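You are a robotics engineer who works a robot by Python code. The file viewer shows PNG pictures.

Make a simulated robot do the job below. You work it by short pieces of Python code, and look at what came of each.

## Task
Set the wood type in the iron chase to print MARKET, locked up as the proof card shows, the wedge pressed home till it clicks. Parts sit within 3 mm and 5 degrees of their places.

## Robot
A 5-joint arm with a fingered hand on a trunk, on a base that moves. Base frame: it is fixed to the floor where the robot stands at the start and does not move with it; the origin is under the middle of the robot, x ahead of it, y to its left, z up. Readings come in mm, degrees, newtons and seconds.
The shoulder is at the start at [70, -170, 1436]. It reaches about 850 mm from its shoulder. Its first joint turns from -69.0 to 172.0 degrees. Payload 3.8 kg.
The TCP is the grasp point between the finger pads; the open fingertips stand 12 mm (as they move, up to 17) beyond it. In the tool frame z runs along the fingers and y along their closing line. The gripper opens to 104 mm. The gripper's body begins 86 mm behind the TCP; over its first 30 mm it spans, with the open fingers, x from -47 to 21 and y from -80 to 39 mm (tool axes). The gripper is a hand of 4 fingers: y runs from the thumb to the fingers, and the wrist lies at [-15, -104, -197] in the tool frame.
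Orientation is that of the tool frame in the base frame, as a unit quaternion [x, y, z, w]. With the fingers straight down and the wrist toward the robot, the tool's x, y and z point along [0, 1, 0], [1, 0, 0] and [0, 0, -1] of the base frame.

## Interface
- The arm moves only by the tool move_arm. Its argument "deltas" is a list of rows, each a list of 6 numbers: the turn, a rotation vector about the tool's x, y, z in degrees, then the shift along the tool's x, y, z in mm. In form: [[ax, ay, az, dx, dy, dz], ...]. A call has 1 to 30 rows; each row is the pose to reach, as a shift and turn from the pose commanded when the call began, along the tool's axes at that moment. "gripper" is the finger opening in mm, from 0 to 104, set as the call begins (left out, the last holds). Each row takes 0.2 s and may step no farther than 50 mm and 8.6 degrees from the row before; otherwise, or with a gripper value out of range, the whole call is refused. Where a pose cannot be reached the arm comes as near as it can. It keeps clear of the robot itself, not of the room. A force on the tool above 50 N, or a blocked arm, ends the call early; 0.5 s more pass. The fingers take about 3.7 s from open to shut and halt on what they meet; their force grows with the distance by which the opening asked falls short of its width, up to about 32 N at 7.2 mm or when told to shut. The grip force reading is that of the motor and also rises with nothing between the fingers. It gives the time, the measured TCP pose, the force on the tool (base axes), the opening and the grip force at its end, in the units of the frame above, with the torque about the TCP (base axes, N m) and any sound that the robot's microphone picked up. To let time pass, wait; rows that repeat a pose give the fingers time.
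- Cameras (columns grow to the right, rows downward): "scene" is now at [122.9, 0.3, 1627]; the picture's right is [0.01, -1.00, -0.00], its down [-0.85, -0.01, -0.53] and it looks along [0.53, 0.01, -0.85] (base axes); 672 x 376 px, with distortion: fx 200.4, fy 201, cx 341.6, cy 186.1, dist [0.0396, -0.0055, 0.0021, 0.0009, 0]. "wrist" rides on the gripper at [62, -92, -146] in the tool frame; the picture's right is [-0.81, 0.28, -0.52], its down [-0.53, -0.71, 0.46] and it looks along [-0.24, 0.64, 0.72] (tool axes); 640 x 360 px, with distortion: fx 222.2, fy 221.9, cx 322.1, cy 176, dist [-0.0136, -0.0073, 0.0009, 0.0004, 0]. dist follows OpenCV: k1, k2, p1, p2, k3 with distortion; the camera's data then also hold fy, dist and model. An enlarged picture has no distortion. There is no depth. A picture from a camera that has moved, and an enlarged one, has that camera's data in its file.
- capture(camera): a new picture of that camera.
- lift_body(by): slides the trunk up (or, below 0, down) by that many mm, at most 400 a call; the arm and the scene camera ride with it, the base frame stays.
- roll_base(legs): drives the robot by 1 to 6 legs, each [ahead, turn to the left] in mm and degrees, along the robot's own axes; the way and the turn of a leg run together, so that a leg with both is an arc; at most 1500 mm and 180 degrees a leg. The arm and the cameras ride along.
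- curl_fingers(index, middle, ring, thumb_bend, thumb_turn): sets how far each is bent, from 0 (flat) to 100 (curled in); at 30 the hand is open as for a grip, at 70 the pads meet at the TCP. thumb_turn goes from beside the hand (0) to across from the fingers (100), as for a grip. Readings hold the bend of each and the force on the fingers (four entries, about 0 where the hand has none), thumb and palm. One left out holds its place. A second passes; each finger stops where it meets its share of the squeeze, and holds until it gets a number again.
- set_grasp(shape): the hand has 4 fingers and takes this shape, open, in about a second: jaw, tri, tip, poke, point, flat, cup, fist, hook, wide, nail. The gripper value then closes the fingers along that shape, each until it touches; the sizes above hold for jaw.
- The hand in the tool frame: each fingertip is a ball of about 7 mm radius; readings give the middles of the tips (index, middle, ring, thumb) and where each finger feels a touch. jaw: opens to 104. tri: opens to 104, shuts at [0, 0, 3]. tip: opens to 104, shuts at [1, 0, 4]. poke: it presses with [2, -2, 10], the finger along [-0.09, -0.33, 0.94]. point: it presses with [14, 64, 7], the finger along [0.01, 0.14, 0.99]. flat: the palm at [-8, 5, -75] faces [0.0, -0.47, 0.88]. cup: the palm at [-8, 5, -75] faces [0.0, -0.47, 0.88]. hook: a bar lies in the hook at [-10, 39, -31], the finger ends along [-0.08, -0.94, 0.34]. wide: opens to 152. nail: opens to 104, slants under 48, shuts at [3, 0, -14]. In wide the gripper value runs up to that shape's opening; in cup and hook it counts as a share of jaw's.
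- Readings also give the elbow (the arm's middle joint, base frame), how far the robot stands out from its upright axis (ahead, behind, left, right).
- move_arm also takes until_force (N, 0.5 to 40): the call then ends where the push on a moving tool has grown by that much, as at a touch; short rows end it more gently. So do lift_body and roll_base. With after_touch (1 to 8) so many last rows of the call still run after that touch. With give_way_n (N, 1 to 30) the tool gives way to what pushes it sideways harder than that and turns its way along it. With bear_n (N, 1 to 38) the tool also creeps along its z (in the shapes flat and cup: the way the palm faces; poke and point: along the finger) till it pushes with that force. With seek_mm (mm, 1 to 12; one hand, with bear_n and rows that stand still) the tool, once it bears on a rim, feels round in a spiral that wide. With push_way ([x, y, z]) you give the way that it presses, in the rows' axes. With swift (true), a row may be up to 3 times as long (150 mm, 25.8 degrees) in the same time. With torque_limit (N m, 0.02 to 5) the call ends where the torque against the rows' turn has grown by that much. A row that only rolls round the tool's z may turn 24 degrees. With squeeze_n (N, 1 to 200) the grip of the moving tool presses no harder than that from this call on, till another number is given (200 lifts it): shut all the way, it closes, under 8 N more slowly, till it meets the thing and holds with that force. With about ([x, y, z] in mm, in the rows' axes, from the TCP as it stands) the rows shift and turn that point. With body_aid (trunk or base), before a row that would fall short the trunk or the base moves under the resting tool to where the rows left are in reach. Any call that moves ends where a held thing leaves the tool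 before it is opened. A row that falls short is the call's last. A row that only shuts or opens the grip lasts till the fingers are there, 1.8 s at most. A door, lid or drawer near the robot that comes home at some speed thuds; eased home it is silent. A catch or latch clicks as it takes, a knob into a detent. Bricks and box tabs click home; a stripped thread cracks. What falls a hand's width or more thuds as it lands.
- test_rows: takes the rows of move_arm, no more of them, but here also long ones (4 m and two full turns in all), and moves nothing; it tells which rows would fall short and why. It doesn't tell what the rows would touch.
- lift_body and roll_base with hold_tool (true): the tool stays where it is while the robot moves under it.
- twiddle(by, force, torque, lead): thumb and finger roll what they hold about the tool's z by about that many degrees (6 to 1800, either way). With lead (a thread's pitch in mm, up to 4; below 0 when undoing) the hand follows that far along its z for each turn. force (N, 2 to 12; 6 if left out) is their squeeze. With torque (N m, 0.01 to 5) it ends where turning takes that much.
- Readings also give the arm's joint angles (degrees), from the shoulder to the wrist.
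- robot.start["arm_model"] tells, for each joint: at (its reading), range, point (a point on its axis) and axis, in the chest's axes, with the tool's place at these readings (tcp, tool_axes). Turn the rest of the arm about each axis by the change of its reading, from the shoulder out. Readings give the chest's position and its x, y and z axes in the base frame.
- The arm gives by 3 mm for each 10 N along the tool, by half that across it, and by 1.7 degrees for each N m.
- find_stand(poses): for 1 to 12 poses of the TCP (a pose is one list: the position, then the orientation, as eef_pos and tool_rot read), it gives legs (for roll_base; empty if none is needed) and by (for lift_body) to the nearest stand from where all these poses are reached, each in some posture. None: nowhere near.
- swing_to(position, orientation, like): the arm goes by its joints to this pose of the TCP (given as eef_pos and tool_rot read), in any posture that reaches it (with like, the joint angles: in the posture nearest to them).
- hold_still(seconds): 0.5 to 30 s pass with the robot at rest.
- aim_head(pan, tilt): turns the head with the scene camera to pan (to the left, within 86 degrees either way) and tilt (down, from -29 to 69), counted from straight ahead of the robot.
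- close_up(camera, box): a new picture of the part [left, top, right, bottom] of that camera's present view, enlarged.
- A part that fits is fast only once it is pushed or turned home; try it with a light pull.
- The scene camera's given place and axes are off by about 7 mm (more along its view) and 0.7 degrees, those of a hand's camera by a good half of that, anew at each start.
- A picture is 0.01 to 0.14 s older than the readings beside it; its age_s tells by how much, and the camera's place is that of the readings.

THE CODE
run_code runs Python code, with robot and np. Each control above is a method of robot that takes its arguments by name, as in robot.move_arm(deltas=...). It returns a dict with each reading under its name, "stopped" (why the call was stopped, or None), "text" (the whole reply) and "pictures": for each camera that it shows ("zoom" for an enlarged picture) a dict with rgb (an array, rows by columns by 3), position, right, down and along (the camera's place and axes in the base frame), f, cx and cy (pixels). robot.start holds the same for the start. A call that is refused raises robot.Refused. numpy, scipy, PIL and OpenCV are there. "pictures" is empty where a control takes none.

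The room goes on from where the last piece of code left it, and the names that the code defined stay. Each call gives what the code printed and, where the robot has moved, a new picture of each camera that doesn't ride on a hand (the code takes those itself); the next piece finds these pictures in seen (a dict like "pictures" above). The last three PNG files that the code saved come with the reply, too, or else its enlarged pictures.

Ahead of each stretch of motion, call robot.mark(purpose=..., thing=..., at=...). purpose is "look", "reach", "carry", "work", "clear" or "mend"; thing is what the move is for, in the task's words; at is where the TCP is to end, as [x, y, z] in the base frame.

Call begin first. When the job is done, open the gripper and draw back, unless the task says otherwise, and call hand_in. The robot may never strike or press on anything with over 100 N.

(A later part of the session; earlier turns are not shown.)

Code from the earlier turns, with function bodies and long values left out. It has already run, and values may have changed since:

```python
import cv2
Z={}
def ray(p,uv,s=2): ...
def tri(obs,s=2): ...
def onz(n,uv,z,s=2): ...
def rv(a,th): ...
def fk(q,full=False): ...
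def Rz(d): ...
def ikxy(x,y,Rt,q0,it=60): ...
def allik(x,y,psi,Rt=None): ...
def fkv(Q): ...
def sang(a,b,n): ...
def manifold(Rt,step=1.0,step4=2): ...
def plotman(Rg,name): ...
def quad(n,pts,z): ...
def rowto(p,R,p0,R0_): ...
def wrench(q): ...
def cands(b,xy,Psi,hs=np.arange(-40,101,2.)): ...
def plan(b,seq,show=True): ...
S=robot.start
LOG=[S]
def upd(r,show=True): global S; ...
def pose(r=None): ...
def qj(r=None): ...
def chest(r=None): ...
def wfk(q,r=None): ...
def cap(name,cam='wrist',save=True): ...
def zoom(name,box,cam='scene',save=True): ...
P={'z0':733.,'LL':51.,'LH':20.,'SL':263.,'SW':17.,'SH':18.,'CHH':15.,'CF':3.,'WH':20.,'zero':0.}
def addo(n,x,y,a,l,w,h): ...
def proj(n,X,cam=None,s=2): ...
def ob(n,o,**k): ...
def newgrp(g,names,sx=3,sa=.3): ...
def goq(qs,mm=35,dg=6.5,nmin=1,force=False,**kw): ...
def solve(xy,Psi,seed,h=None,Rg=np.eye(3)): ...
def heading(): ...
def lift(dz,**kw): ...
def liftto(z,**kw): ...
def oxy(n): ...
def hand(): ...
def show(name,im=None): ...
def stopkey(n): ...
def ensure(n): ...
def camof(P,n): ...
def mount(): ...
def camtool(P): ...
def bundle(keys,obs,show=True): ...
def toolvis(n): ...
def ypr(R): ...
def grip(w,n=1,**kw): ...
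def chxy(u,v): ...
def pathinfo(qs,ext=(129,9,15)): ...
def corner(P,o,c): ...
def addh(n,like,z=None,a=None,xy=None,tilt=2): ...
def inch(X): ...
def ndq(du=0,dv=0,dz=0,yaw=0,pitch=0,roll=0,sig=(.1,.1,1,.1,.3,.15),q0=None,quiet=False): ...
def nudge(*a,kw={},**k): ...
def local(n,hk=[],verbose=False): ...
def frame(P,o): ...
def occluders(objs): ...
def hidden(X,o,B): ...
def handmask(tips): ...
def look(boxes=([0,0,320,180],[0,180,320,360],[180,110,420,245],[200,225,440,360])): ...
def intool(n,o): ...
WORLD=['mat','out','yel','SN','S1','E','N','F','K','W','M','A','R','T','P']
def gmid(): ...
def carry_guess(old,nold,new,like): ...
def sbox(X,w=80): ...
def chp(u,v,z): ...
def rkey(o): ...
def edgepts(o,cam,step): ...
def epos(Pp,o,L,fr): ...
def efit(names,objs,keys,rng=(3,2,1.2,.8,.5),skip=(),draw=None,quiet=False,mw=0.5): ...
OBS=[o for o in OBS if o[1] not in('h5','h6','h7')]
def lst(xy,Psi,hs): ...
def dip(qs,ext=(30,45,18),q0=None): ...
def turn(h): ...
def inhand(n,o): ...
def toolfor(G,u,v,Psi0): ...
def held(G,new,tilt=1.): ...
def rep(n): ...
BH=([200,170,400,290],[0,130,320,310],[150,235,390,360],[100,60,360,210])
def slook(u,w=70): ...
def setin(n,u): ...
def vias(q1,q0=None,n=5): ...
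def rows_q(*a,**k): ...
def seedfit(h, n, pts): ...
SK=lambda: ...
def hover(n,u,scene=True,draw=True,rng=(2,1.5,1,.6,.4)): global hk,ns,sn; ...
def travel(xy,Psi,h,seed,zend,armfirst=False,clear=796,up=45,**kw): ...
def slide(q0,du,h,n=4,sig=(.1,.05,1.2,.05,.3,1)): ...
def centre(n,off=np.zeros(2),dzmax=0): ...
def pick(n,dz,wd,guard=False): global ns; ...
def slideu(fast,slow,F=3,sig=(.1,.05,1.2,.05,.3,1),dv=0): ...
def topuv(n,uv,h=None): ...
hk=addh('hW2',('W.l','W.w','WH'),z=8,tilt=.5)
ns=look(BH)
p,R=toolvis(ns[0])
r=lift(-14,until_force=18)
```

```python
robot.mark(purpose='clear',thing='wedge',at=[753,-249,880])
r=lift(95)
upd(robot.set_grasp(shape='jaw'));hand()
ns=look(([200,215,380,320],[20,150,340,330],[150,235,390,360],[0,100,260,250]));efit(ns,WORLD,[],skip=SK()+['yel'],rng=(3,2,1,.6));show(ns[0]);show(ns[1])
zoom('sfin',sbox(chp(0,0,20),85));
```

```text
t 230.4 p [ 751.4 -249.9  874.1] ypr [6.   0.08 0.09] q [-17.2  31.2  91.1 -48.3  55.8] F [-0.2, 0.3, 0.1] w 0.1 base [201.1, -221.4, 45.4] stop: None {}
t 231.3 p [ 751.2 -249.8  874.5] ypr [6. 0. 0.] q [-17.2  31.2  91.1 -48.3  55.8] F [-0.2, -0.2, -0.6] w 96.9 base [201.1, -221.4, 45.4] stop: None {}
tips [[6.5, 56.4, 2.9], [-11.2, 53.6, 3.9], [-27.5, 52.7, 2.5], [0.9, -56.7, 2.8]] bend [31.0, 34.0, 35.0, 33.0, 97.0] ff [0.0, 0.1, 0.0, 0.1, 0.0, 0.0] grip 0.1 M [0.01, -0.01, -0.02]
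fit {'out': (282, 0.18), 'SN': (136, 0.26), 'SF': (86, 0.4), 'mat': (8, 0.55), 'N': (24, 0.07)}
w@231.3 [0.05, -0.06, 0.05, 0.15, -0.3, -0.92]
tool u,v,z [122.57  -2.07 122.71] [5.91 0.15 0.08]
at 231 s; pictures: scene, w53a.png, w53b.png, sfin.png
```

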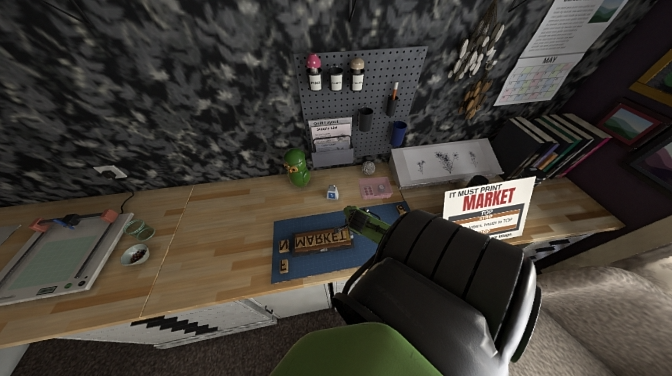

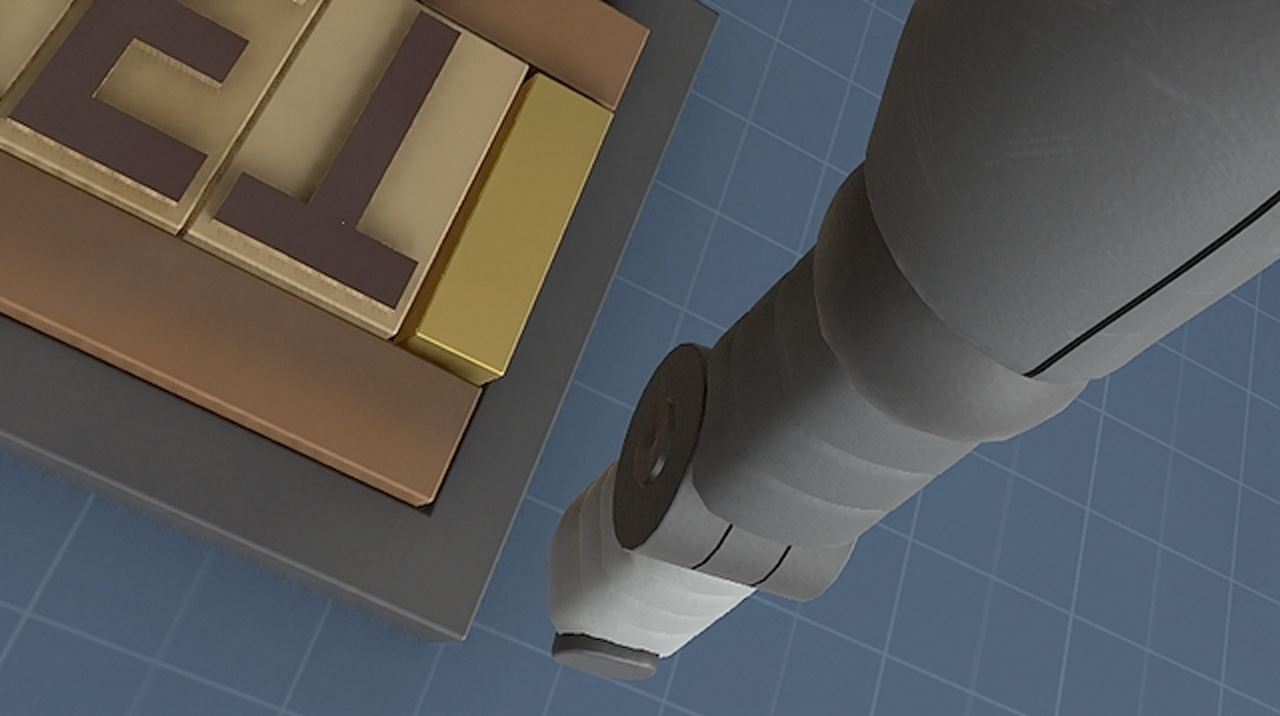

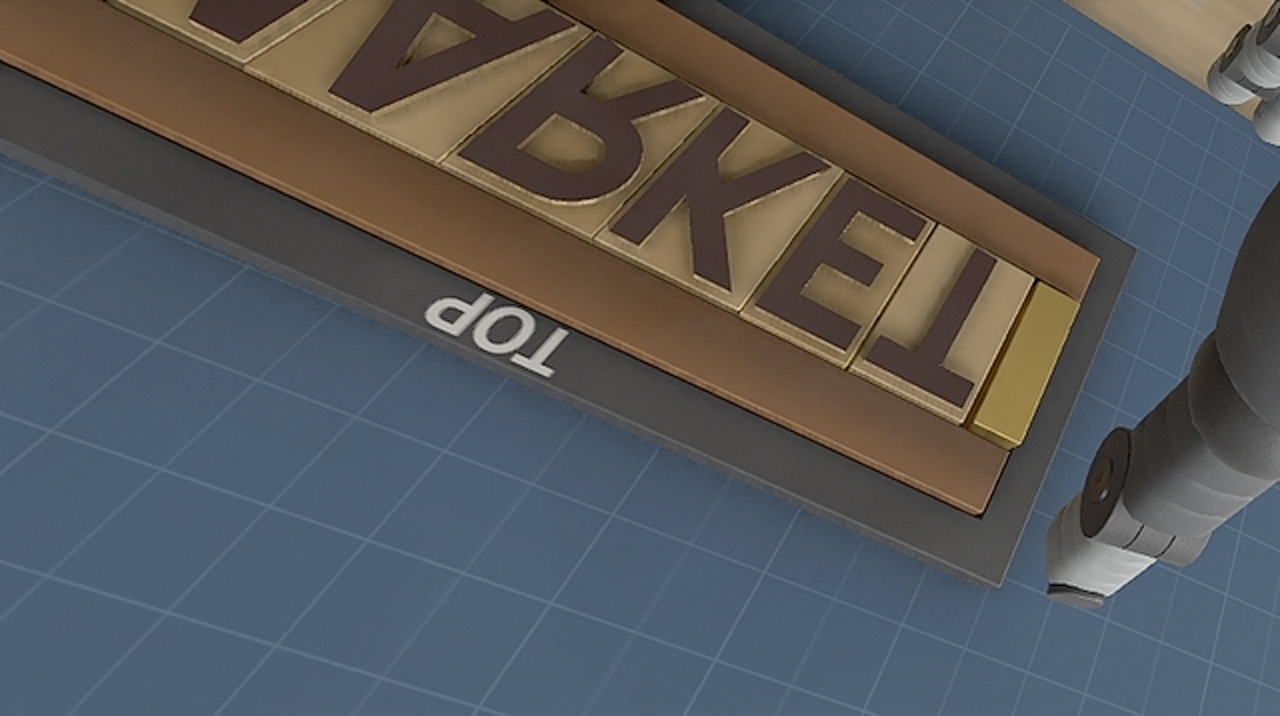

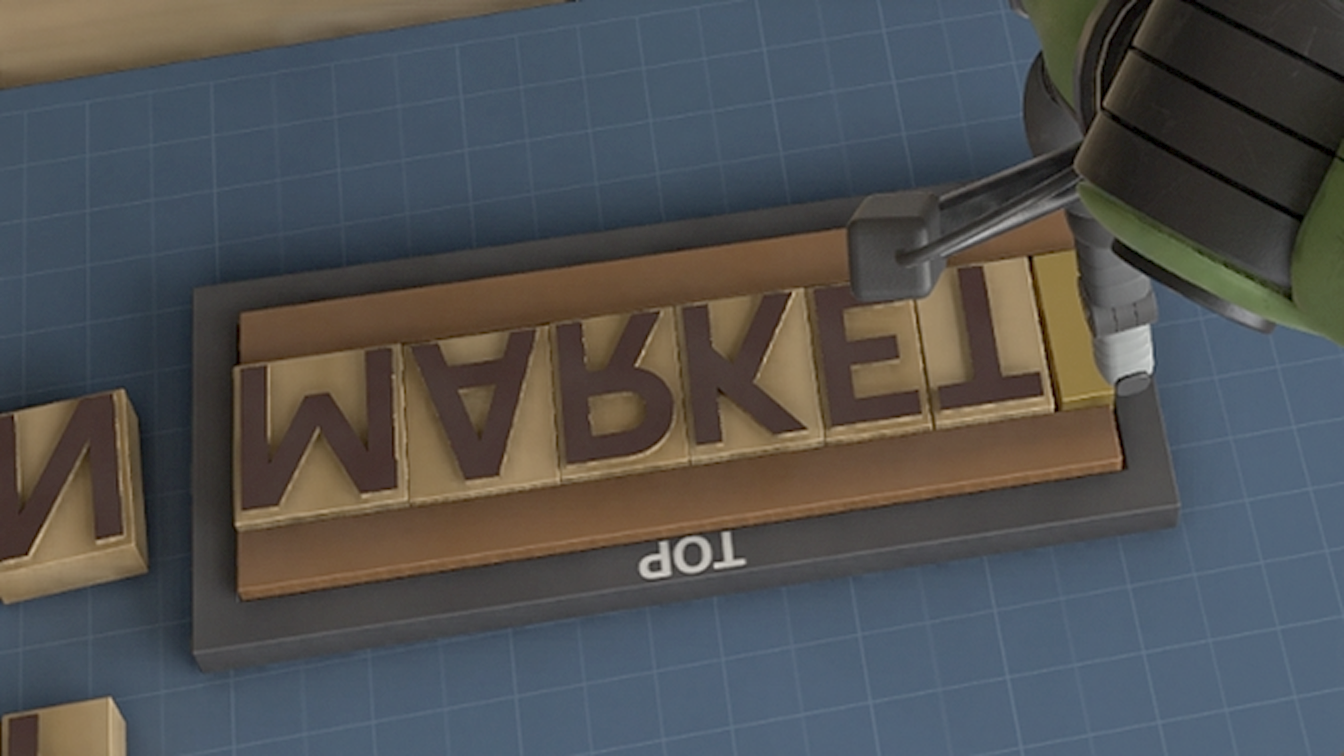

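```python
efit(ns+['sfin'],WORLD,['SN.x','SN.y','SN.a','SF.x','SF.y','SF.a','N.x','N.y','N.a'],skip=SK()+['yel'],rng=(3,2,1,.6));rep('SN');rep('SF');print('N',oxy('N'),P['N.a'])
hk=addh('hW3',('W.l','W.w','WH'),z=5,tilt=.5,xy=chxy(121,0))
ob(ns[0],'hW3',FL=(538,72),FR=(613,113),NR=(503,375),NL=(417,331));ob('sfin','hW3',FL=(1035,255),NL=(1062,403));bundle(hk,[o for o in OBS if o[1]=='hW3']);rep('hW3')
print([topuv('sfin',uv).round(1).tolist() for uv in((235,523),(233,366),(408,498),(402,345),(560,478),(551,325),(691,460),(677,307),(826,440),(808,288),(932,423),(1054,406),(1030,255))])
U,V=np.meshgrid(np.arange(-160,160,.25),np.arange(-70,70,.25));X=np.array([P['in.x'],P['in.y'],P['z0']+26])+np.c_[V.ravel(),-U.ravel(),0*U.ravel()]@Rz(P['in.a']).T
uv=proj('sfin',X,None,1).astype(np.float32);im=cv2.remap(Z['sfin']['rgb'],uv[:,0].reshape(U.shape),uv[:,1].reshape(U.shape),cv2.INTER_CUBIC);show('proof',(255*(im/255.)**.65).astype(np.uint8))
cap('sall','scene');print([(l['time'],l['heard']) for l in LOG if 'heard' in l])
```

```text
fit {'out': (441, 0.15), 'SN': (163, 0.35), 'SF': (130, 0.04), 'mat': (17, 0.27), 'N': (80, 0.05), 'F': (27, 0.11)}
s@231.3 [0.0, -0.0, 0.01, 0.48, 0.11, -0.45]
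w@231.3 [0.02, -0.02, 0.0, 0.4, -0.02, -0.75]
tool u,v,z [122.47  -1.93 122.85] [5.87 0.19 0.05]
SN centre u,v,z [ -0.47 -33.53   0.  ] yaw -0.36 pitch,roll [ 0. -0.] sd [0.04, 0.04, 0.0, 0.02]
    corners [[-129.1, -23.9, 0.0], [128.3, -25.5, 0.0], [128.2, -43.2, 0.0], [-129.2, -41.6, 0.0]]
SF centre u,v,z [ 0.85 34.84  0.  ] yaw 0.0 pitch,roll [ 0. -0.] sd [0.04, 0.05, 0.0, 0.03]
    corners [[-127.8, 43.7, 0.0], [129.6, 43.7, 0.0], [129.6, 26.0, 0.0], [-127.8, 26.0, 0.0]]
N [720.59  53.56] 10.264696912106889
{'sfin': 1.94, 'w53a': 0.76}
{'hW3.x': (753.43, 0.5), 'hW3.y': (-247.8, 0.3), 'hW3.a': (6.74, 0.2), 'hW3.z': (2.92, 1.0), 'hW3.p': (-0.21, 0.5), 'hW3.r': (0.1, 0.5)}
hW3 centre u,v,z [121.48   0.55  -1.08] yaw 0.9 pitch,roll [-0.21  0.1 ] sd [0.0, 0.0, 0.0, 0.0]
    corners [[113.2, 24.2, -1.0], [129.0, 24.4, -1.0], [129.7, -23.1, -1.2], [114.0, -23.3, -1.2]]
[[-129.3, -24.5, 20.7], [-129.5, 24.9, 20.7], [-79.5, -24.6, 20.7], [-79.3, 23.9, 20.7], [-35.4, -25.3, 20.7], [-34.6, 23.6, 20.7], [2.9, -25.7, 20.7], [3.5, 23.6, 20.7], [42.8, -25.6, 20.7], [43.5, 23.8, 20.7], [74.5, -25.1, 20.7], [111.0, -25.4, 20.7], [112.2, 24.3, 20.7]]
[(228.7, 'snap')]
at 231 s; pictures: proof.png, sall.png
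```

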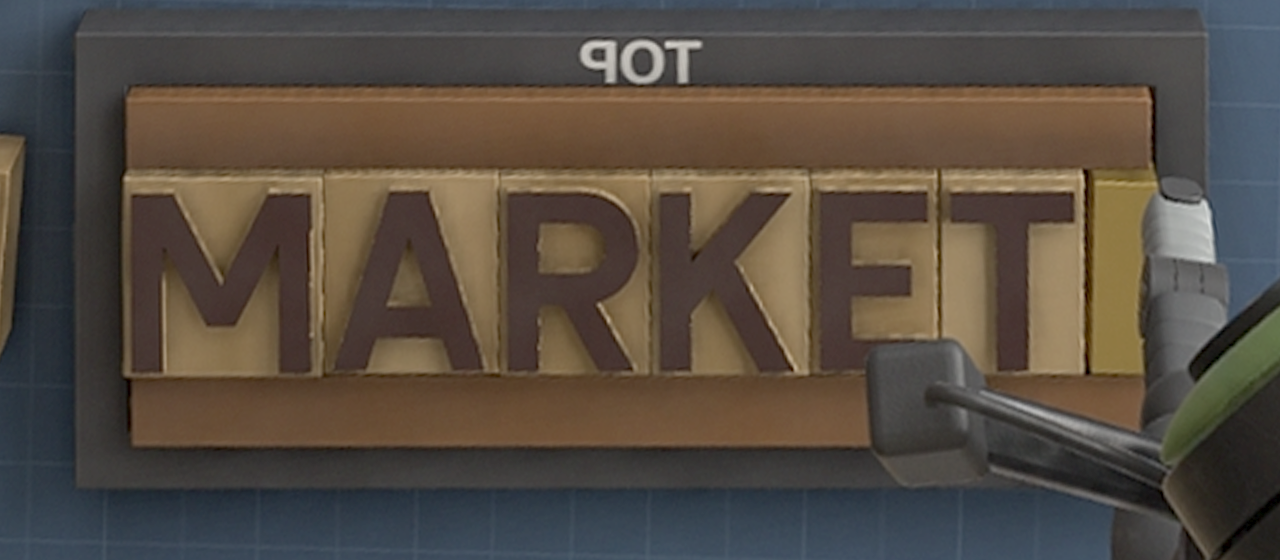

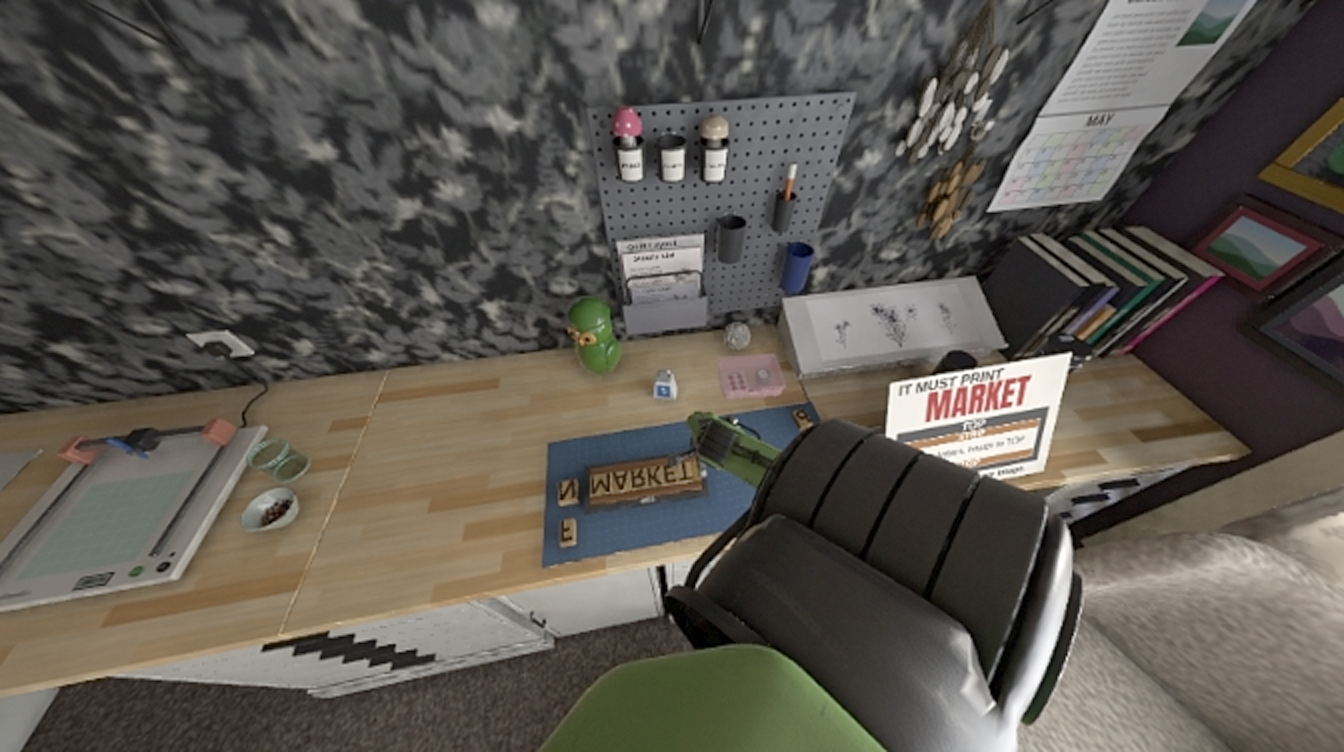

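Request:
hand_in()

```text
Handed in.
```

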